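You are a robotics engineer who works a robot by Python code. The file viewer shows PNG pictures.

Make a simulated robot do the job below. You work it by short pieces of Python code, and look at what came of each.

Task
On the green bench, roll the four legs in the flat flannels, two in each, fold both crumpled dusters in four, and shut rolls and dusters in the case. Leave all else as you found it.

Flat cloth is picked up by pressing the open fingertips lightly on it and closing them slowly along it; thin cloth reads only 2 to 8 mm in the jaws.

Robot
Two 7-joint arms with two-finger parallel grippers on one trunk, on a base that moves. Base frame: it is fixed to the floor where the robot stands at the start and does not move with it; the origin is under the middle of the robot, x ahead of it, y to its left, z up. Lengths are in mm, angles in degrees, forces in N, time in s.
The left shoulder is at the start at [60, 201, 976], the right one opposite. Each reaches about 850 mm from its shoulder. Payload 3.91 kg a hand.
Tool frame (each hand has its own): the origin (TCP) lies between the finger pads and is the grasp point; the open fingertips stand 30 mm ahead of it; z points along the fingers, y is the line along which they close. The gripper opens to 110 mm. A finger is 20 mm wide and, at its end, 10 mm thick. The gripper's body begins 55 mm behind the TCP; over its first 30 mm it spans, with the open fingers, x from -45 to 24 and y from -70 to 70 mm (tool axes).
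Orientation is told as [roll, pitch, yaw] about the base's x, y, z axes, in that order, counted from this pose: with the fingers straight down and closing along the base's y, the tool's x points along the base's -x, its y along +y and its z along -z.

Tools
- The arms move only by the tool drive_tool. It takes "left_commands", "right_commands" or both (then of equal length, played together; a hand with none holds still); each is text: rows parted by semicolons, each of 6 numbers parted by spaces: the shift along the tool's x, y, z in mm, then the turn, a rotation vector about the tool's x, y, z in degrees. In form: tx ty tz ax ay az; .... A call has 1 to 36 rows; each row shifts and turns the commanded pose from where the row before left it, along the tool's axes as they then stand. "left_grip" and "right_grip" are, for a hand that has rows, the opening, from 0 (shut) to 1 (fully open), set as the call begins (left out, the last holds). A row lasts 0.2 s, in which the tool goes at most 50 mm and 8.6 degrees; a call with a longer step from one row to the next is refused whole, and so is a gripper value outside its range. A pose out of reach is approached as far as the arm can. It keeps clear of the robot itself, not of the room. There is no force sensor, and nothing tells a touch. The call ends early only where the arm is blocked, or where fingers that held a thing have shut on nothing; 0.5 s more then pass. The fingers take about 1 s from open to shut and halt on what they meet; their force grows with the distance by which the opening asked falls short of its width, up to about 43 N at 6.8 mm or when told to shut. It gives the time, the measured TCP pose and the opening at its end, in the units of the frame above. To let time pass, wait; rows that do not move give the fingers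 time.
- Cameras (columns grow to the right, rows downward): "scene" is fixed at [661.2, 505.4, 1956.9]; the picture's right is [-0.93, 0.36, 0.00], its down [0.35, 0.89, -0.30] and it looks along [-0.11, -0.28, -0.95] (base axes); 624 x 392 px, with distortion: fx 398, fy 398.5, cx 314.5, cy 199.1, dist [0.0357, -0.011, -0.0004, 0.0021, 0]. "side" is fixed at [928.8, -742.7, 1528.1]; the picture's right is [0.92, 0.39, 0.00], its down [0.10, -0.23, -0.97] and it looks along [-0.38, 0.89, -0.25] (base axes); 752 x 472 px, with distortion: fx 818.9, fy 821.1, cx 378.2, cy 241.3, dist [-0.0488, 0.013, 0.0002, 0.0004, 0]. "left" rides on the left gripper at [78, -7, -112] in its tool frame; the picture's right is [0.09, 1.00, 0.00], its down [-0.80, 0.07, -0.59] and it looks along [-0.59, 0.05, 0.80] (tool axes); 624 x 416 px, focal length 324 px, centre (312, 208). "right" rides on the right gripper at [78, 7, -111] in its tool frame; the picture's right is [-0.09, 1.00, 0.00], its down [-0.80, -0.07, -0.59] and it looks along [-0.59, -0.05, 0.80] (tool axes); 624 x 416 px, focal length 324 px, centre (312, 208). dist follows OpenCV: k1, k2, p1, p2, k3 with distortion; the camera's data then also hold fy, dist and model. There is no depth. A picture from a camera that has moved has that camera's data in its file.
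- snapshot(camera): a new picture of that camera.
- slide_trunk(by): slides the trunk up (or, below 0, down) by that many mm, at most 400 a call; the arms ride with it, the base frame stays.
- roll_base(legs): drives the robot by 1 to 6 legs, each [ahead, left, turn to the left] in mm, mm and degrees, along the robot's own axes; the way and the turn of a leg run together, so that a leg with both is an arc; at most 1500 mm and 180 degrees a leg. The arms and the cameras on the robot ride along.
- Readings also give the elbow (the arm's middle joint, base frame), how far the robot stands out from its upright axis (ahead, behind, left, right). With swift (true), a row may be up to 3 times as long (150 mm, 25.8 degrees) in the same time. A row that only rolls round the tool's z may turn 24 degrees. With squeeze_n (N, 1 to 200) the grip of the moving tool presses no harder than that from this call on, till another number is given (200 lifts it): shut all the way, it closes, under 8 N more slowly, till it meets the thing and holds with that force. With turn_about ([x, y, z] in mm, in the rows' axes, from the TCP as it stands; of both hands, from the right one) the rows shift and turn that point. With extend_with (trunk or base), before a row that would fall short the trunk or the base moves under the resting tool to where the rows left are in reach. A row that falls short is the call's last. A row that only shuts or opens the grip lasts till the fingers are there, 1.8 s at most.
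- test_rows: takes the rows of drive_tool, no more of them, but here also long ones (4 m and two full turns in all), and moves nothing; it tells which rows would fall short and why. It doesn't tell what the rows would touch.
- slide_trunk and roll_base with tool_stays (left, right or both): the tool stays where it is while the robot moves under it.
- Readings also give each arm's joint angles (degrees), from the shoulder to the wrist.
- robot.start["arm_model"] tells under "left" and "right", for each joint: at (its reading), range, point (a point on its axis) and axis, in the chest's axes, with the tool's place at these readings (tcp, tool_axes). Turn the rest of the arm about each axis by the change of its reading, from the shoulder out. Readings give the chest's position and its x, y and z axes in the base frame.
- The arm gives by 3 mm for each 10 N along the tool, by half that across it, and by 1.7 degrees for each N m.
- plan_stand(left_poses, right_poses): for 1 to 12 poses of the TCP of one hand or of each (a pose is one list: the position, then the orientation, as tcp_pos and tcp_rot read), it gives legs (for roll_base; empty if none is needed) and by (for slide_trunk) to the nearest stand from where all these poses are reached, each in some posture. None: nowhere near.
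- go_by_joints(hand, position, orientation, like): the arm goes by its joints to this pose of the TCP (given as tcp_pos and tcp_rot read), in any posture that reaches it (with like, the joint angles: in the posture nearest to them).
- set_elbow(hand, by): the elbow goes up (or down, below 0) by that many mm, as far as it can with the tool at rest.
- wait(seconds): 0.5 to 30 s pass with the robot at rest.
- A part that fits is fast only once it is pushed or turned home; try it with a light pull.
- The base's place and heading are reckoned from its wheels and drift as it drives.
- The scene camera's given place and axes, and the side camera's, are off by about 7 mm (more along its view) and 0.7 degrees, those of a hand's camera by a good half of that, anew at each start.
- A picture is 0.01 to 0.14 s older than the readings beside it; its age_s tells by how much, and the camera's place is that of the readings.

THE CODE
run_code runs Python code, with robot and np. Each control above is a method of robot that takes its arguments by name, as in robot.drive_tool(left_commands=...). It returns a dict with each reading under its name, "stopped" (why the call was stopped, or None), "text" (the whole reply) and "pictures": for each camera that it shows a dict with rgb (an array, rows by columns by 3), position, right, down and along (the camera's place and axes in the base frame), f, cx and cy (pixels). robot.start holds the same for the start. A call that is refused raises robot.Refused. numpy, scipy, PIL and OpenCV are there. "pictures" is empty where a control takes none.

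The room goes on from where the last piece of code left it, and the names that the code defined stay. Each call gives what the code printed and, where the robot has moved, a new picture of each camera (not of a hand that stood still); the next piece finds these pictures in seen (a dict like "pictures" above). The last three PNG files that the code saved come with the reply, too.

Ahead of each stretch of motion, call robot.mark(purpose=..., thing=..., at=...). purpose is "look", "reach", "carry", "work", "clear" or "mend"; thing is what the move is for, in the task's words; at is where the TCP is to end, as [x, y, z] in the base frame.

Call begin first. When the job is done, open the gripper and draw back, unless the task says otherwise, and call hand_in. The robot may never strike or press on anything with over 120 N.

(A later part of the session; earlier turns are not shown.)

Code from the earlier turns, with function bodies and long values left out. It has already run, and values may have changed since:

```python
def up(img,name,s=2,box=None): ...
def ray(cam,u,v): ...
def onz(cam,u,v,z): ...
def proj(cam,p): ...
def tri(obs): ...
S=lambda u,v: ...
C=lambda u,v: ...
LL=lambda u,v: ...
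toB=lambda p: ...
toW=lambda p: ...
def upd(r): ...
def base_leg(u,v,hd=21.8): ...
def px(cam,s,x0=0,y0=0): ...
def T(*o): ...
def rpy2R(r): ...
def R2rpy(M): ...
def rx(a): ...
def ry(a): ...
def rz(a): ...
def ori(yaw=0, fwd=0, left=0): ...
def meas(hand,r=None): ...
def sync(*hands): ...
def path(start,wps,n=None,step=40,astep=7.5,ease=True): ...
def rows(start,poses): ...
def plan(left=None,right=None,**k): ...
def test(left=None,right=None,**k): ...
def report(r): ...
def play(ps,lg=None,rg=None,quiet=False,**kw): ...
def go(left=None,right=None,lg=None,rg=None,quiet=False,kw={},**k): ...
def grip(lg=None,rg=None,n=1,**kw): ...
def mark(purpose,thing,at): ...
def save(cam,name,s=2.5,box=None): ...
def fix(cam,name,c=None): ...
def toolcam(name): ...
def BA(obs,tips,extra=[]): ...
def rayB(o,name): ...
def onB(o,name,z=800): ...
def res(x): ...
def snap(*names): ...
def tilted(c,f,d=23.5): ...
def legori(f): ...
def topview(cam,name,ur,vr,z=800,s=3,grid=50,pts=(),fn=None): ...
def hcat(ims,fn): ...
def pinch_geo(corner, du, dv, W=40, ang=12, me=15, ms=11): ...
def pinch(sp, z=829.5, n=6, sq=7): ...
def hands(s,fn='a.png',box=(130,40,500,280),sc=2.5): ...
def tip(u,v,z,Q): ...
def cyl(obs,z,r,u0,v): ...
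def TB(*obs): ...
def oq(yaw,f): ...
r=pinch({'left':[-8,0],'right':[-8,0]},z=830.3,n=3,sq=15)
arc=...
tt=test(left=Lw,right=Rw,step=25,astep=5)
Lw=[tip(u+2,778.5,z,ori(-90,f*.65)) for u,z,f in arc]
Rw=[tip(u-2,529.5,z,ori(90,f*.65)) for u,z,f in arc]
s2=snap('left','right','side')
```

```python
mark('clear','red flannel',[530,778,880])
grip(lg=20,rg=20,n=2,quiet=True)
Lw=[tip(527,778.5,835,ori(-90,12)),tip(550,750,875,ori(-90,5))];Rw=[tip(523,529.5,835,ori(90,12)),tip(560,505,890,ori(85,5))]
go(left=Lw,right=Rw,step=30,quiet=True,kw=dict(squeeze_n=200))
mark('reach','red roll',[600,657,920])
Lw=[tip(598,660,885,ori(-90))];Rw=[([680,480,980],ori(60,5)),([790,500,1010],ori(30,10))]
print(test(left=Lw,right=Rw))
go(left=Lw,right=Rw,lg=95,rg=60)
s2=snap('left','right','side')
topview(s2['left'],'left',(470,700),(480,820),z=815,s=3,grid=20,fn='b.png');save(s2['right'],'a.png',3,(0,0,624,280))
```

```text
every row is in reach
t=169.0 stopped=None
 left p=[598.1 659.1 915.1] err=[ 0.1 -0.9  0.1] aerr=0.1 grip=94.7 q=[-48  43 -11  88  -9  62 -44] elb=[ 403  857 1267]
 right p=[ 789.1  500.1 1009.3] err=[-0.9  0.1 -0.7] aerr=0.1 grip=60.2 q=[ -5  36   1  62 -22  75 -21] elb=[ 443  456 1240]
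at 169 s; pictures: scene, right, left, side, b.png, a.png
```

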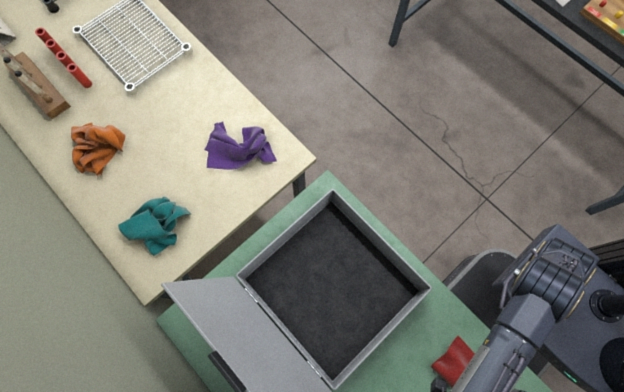

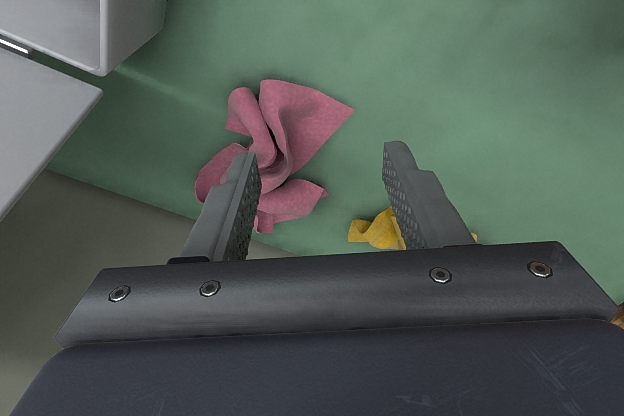

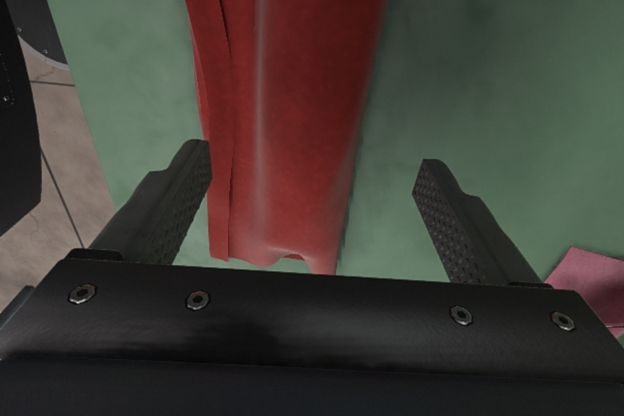

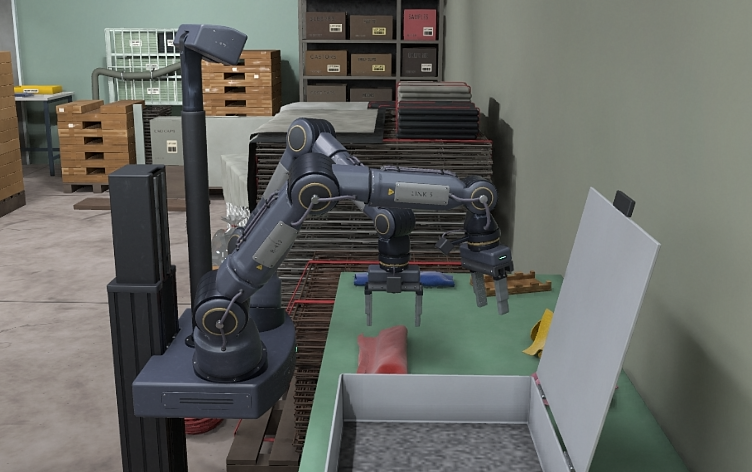

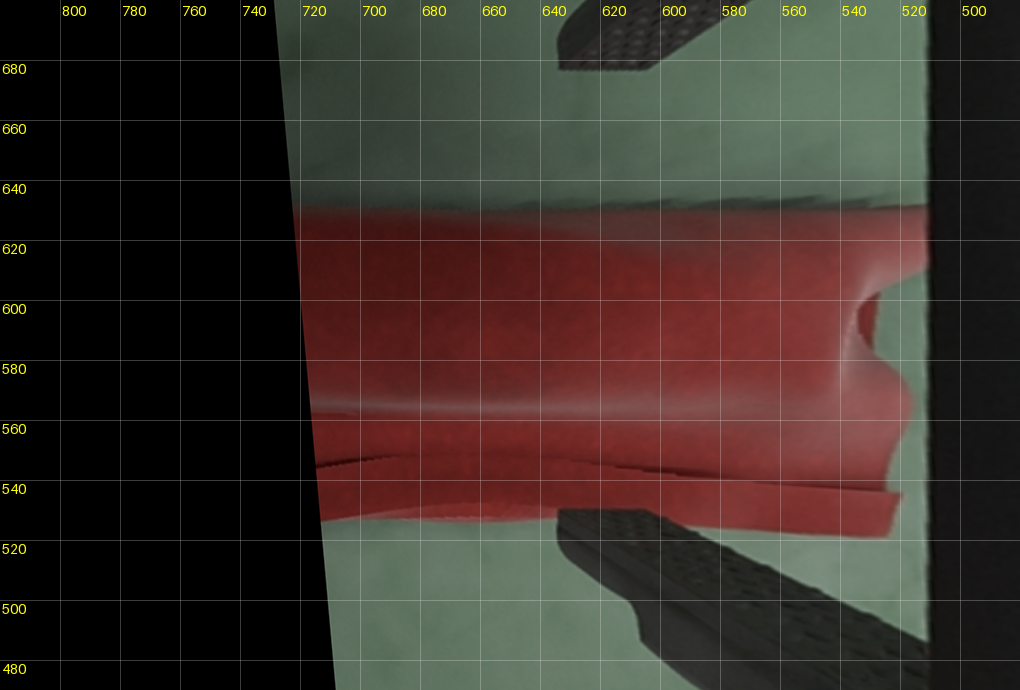

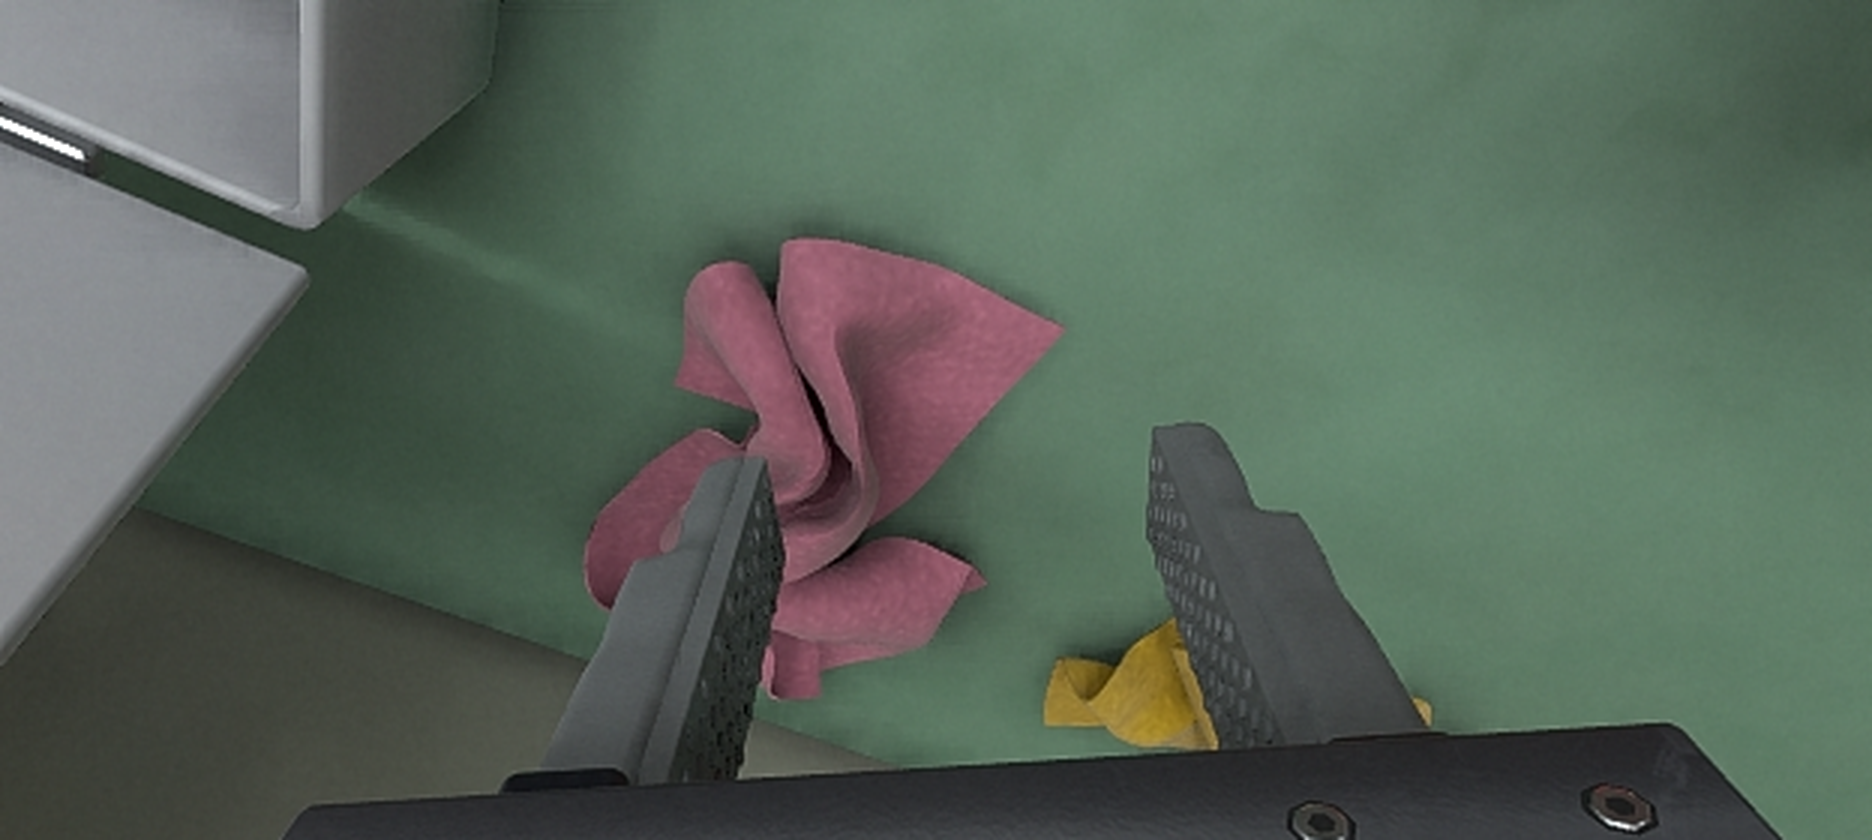

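```python
PK1=s2['right']
mark('reach','red roll',[597,657,834])
go(left=[tip(597,657,842,ori(-90)),tip(597,657,804.5,ori(-90))],lg=79,step=25)
r=grip(lg=0,n=2,squeeze_n=20)
assert r['left_grip_width']>45
Lw=[tip(597,657,826,ori(-90)),tip(612,680,872,ori(-90,25))]
mark('work','red roll',Lw[-1][0])
go(left=Lw,step=20,astep=6)
s2=snap('left','side');save(s2['left'],'a.png',2);save(s2['side'],'c.png',9,(330,270,480,390))
def oq(yaw,f): return rz(yaw+90)@ori(-90,f)
Lw=[tip(625,850,890,oq(-65,30)),tip(630,1080,890,oq(-15,38)),tip(630,1180,874,oq(0,40))]
L2w=[tip(630,v,z,oq(0,f)) for v,z,f in [(1166,856,40),(1143,842,37),(1122,832,32),(1105,820,18),(1094,810,6),(1090,806,0)]]
print(test(left=Lw+L2w,step=35,astep=7))
```

```text
t=170.4 stopped=None
 left p=[597.4 656.2 834.3] err=[ 0.4 -0.8 -0.2] aerr=0.1 grip=78.7 q=[-46  51 -10  93 -10  50 -43] elb=[ 431  830 1241]
 right p=[ 789.3  499.7 1008.9] err=[-0.7 -0.3 -1.1] aerr=0.1 grip=60.2 q=[ -5  36   1  62 -22  75 -22] elb=[ 443  456 1240]
t=172.6 stopped=None
 left p=[597.2 656.2 835.1] err=[ 0.2 -0.8  0.6] aerr=0.3 grip=55.7 q=[-46  51 -10  92 -10  50 -43] elb=[ 431  830 1241]
 right p=[ 789.4  499.8 1008.8] err=[-0.6 -0.2 -1.2] aerr=0.1 grip=60.2 q=[ -5  36   1  62 -22  75 -22] elb=[ 444  456 1239]
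t=174.7 stopped=None
 left p=[599.1 678.3 899.1] err=[-0.3 -1.7 -0.1] aerr=0.1 grip=55.4 q=[-67  40 -27 108 -27  34 -25] elb=[ 333  837 1288]
 right p=[ 789.5  499.9 1008.7] err=[-0.5 -0.1 -1.3] aerr=0.1 grip=60.2 q=[ -5  36   2  62 -22  75 -22] elb=[ 444  456 1239]
every row is in reach
at 175 s; pictures: scene, left, side, a.png, c.png
```

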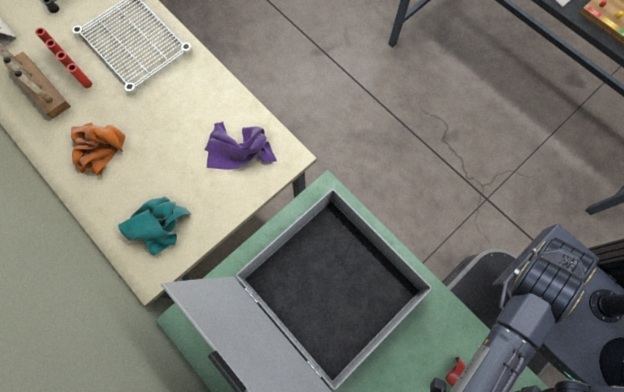

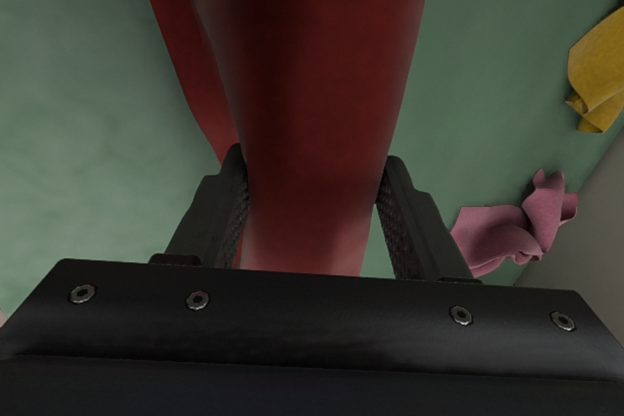

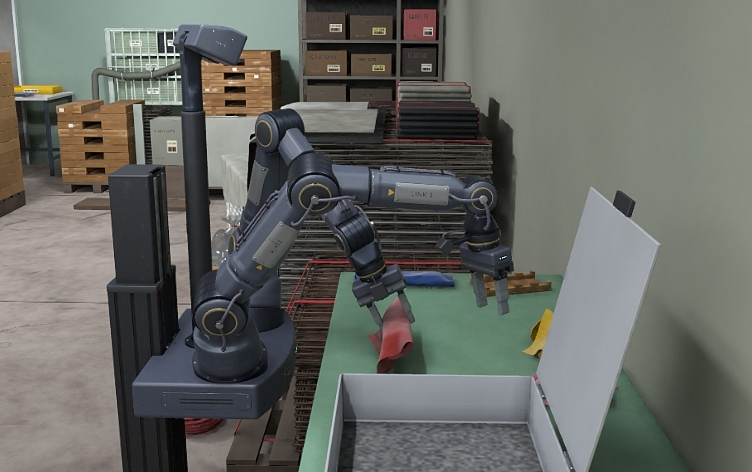

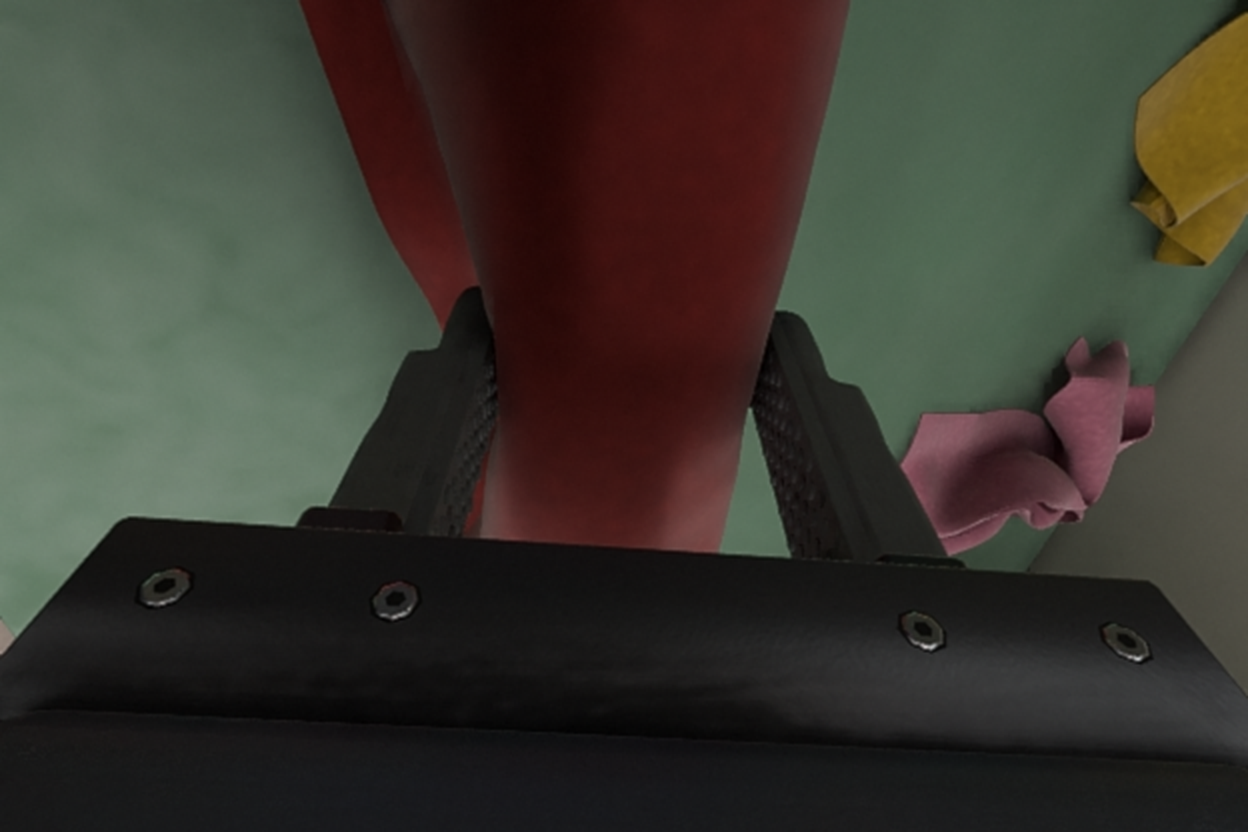

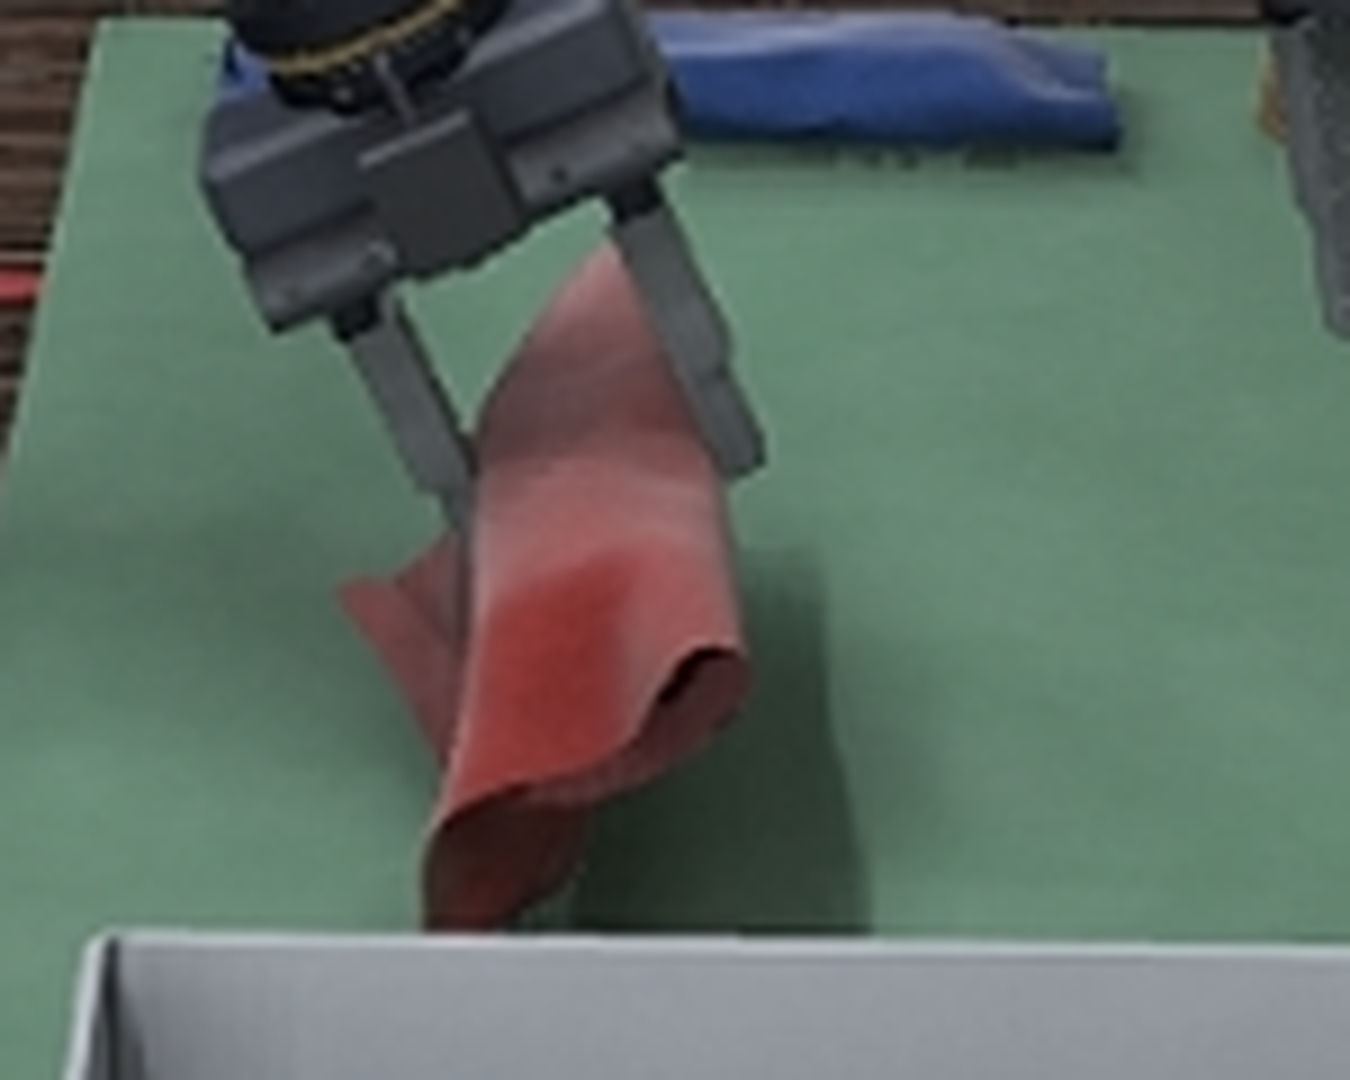

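```python
PK2=s2['left']
Lw=[tip(625,850,903,oq(-65,30)),tip(630,1080,905,oq(-15,38)),tip(630,1185,890,oq(0,42))]
L2w=[tip(630,v,z,oq(0,f)) for v,z,f in [(1176,868,42),(1158,852,41),(1135,840,37),(1115,831,32),(1098,820,18),(1087,810,6),(1083,806,0)]]
mark('carry','red roll',L2w[-1][0])
go(left=Lw,step=38,astep=7)
go(left=L2w[:3],step=14,astep=5)
s2=snap('left','side');save(s2['left'],'a.png',2);save(s2['side'],'c.png',8,(330,225,500,335))
```

```text
t=178.6 stopped=None
 left p=[ 629.6 1164.9  912.6] err=[-0.4 -0.   0.3] aerr=0.1 grip=55.4 q=[-38  42 -68 104 -33  40   8] elb=[ 427  889 1261]
 right p=[ 789.3  500.5 1009.1] err=[-0.7  0.5 -0.9] aerr=0.1 grip=60.2 q=[ -5  36   1  62 -22  75 -22] elb=[ 443  456 1240]
t=180.4 stopped=None
 left p=[ 629.3 1116.7  864.1] err=[-0.7 -0.3  0.1] aerr=0.1 grip=55.4 q=[-38  46 -62 108 -28  38  12] elb=[ 440  877 1250]
 right p=[ 789.4  500.4 1009. ] err=[-0.6  0.4 -1. ] aerr=0.1 grip=60.2 q=[ -5  36   1  62 -22  75 -22] elb=[ 443  456 1240]
at 180 s; pictures: scene, left, side, a.png, c.png
```

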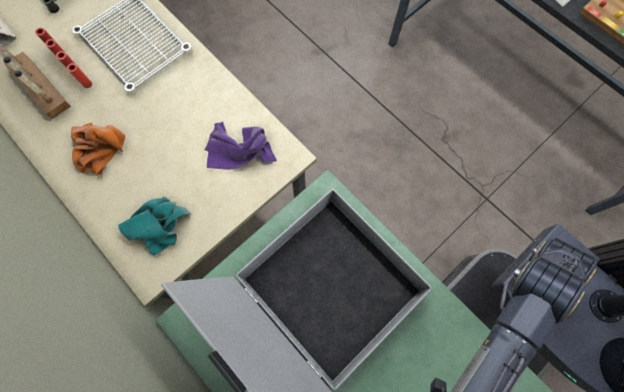

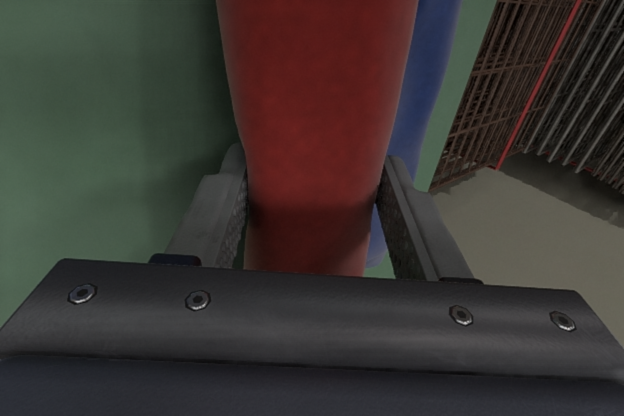

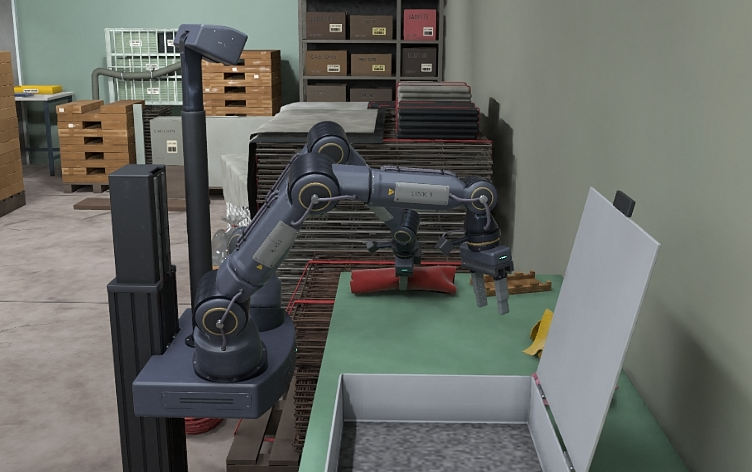

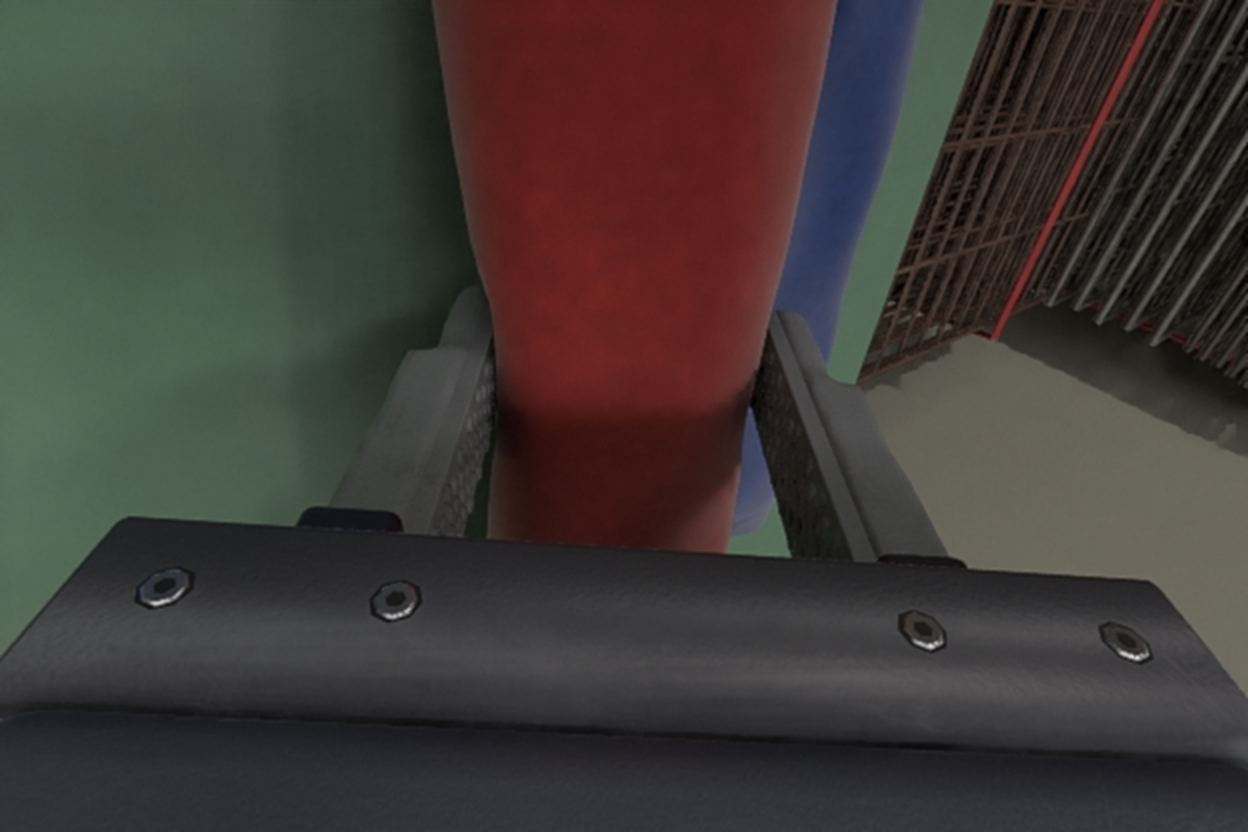

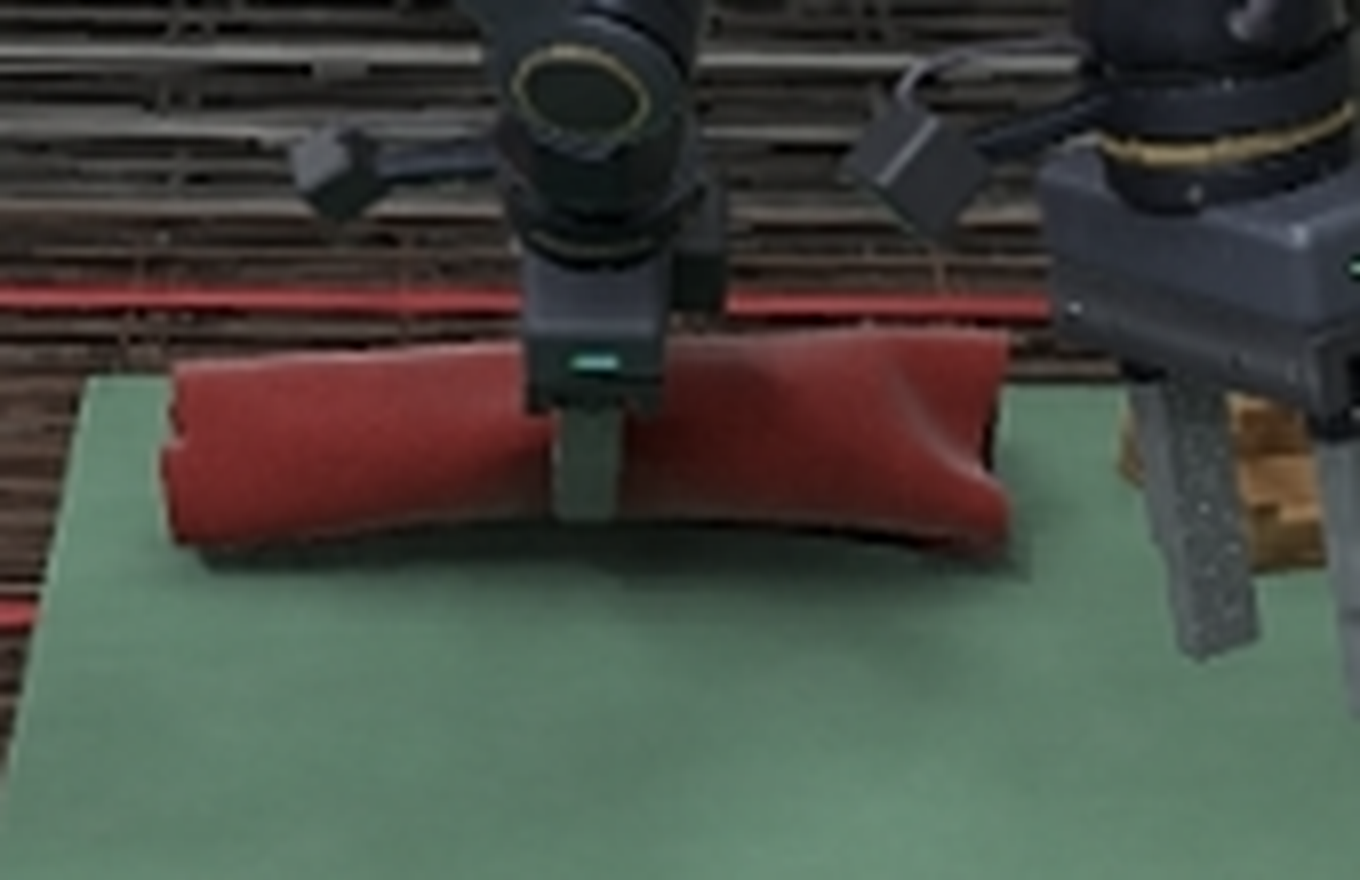

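```python
go(left=L2w[3:],step=14,astep=6)
mark('clear','red roll',[630,1083,900])
grip(lg=86,n=2,squeeze_n=200)
go(left=[tip(630,1083,862,oq(0,0))],step=35,ease=False,quiet=True)
RR=snap('left')['left']
mark('reach','yellow duster',[850,860,990])
go(left=[([720,1000,965],ori(-10,5)),([850,850,985],ori(-20,14))],lg=100,step=40)
s2=snap('left','right','side');save(s2['left'],'a.png',3,(0,0,624,280));save(s2['side'],'c.png',6,(330,225,600,375));save(RR,'b.png',1.5)
```

```text
t=182.5 stopped=None
 left p=[ 629.9 1083.4  837.6] err=[-0.1  0.4  1.6] aerr=0.2 grip=55.4 q=[ -9  30 -34 102  -3  46 -19] elb=[ 416 1012 1261]
 right p=[ 789.3  500.7 1009. ] err=[-0.7  0.7 -1. ] aerr=0.1 grip=60.2 q=[ -5  36   1  62 -22  75 -22] elb=[ 444  456 1240]
t=183.6 stopped=None
 left p=[ 630.1 1082.7  836.7] err=[ 0.1 -0.3  0.7] aerr=0.1 grip=86.4 q=[ -9  30 -34 102  -3  46 -19] elb=[ 416 1013 1261]
 right p=[ 789.3  500.8 1009.1] err=[-0.7  0.8 -0.9] aerr=0.1 grip=60.2 q=[ -5  36   1  62 -22  75 -22] elb=[ 443  456 1240]
t=187.1 stopped=None
 left p=[850.1 849.5 984.6] err=[ 0.1 -0.5 -0.4] aerr=0.3 grip=100.5 q=[-25  52 -25  48  -3  72 -10] elb=[ 491  900 1210]
 right p=[ 789.2  500.3 1009.1] err=[-0.8  0.3 -0.9] aerr=0.1 grip=60.2 q=[ -5  36   2  62 -22  75 -22] elb=[ 443  456 1240]
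at 187 s; pictures: scene, left, side, a.png, c.png, b.png
```

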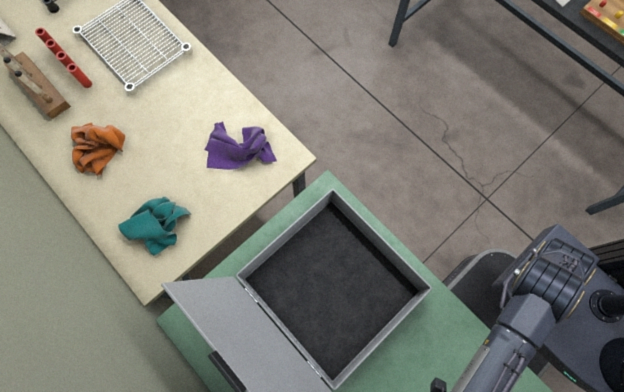

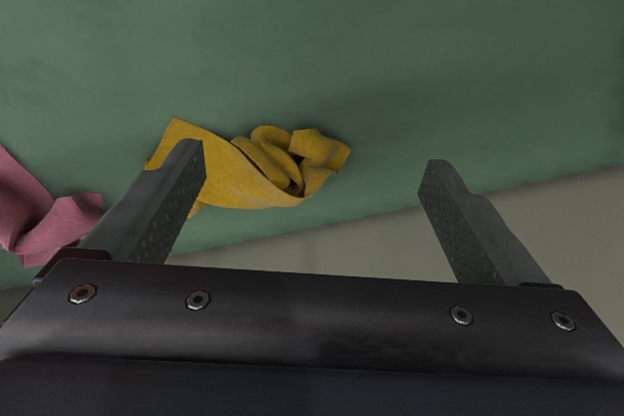

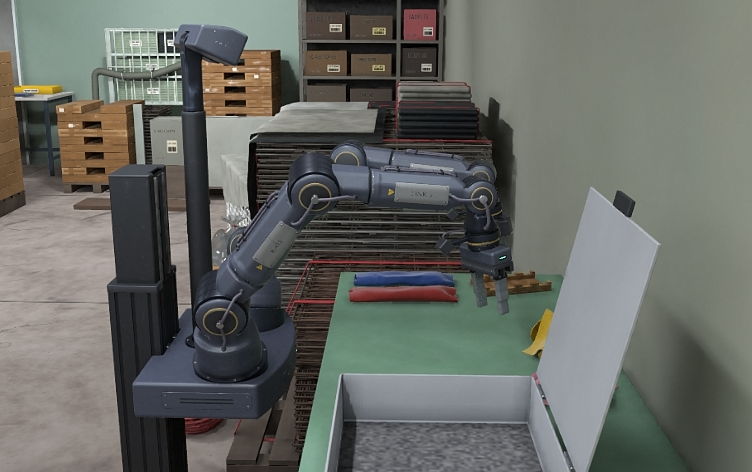

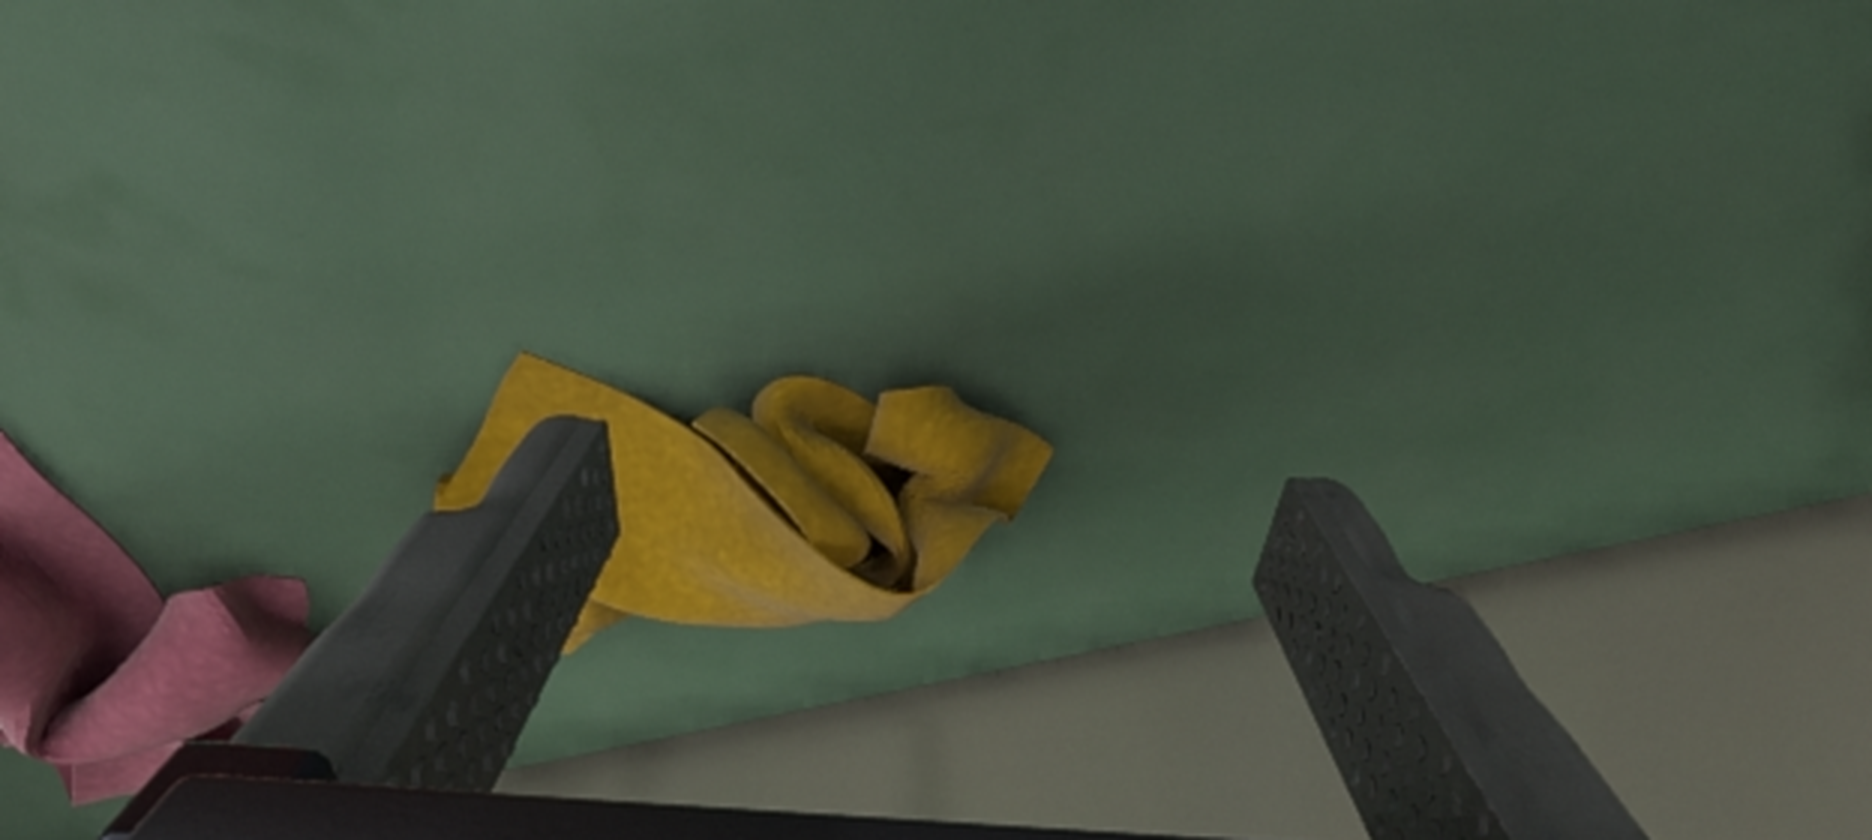

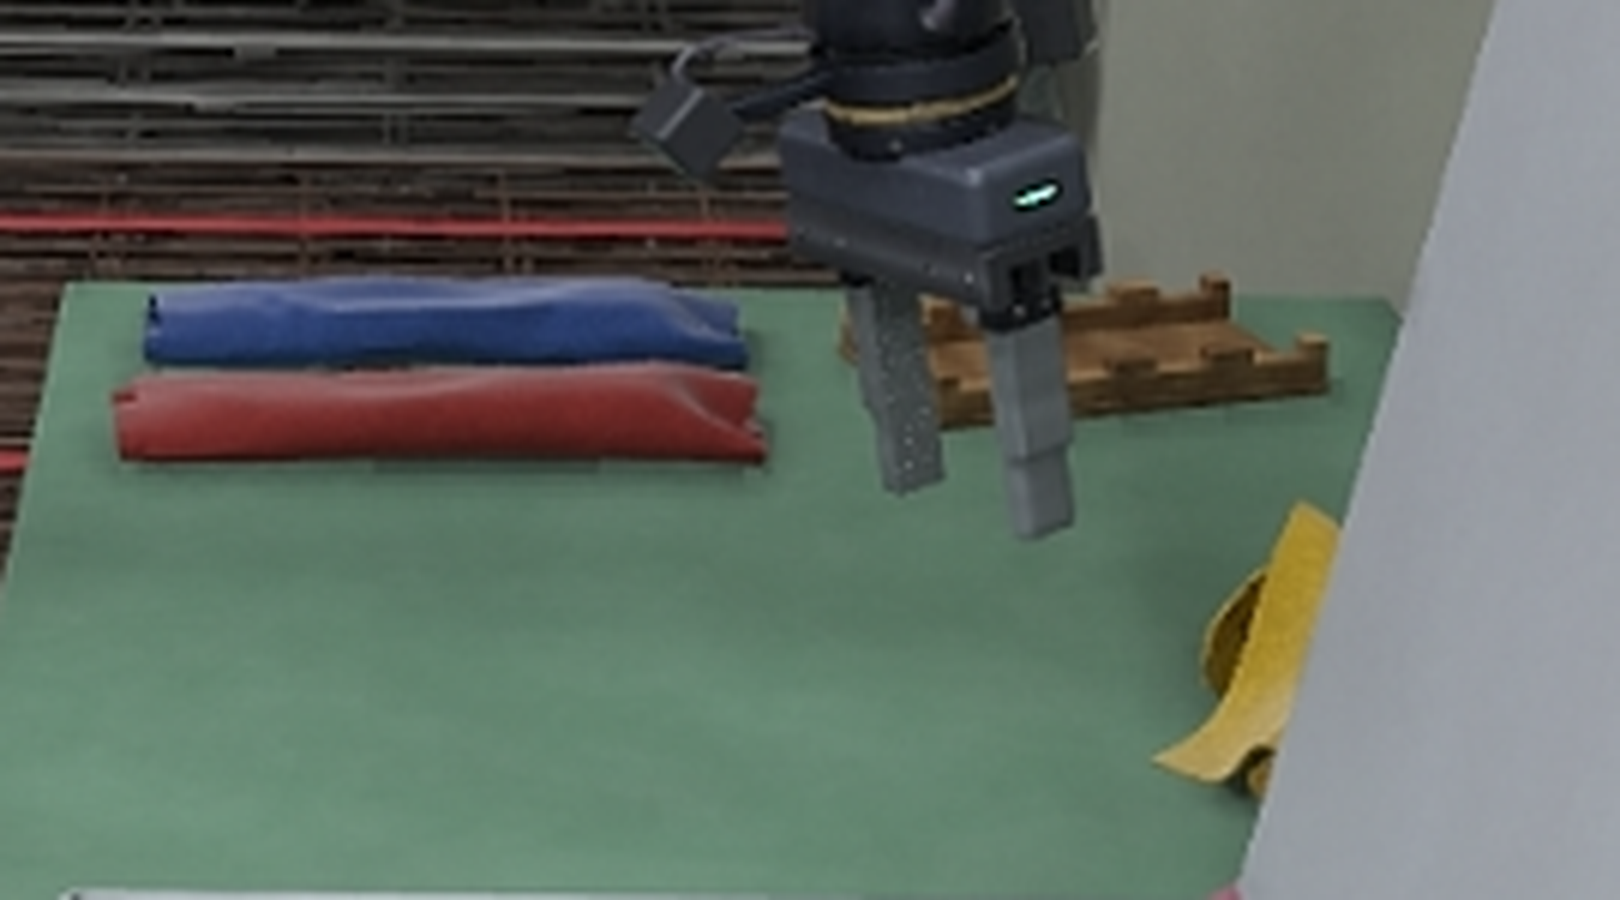

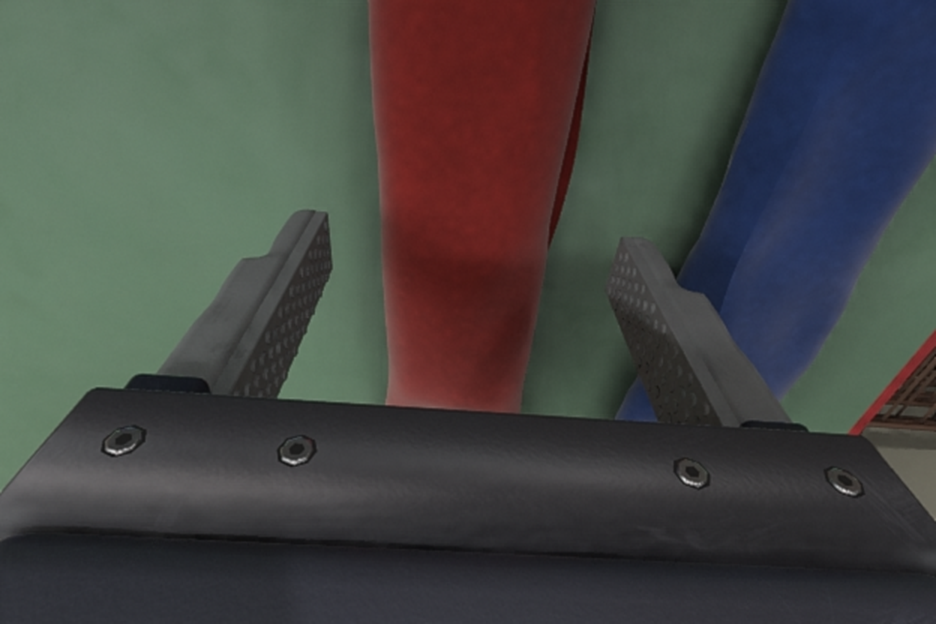

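```python
YL1=s2['left'];PK1=s2['right']
save(PK1,'a.png',7,(180,60,380,250));save(YL1,'b.png',7,(130,100,370,235))
hcat([topview(PK1,'right',(800,1100),(380,680),z=803,s=3,grid=20),topview(YL1,'left',(800,1100),(640,960),z=803,s=3,grid=20)],'c.png')
```

```text
at 187 s; pictures: a.png, b.png, c.png
```

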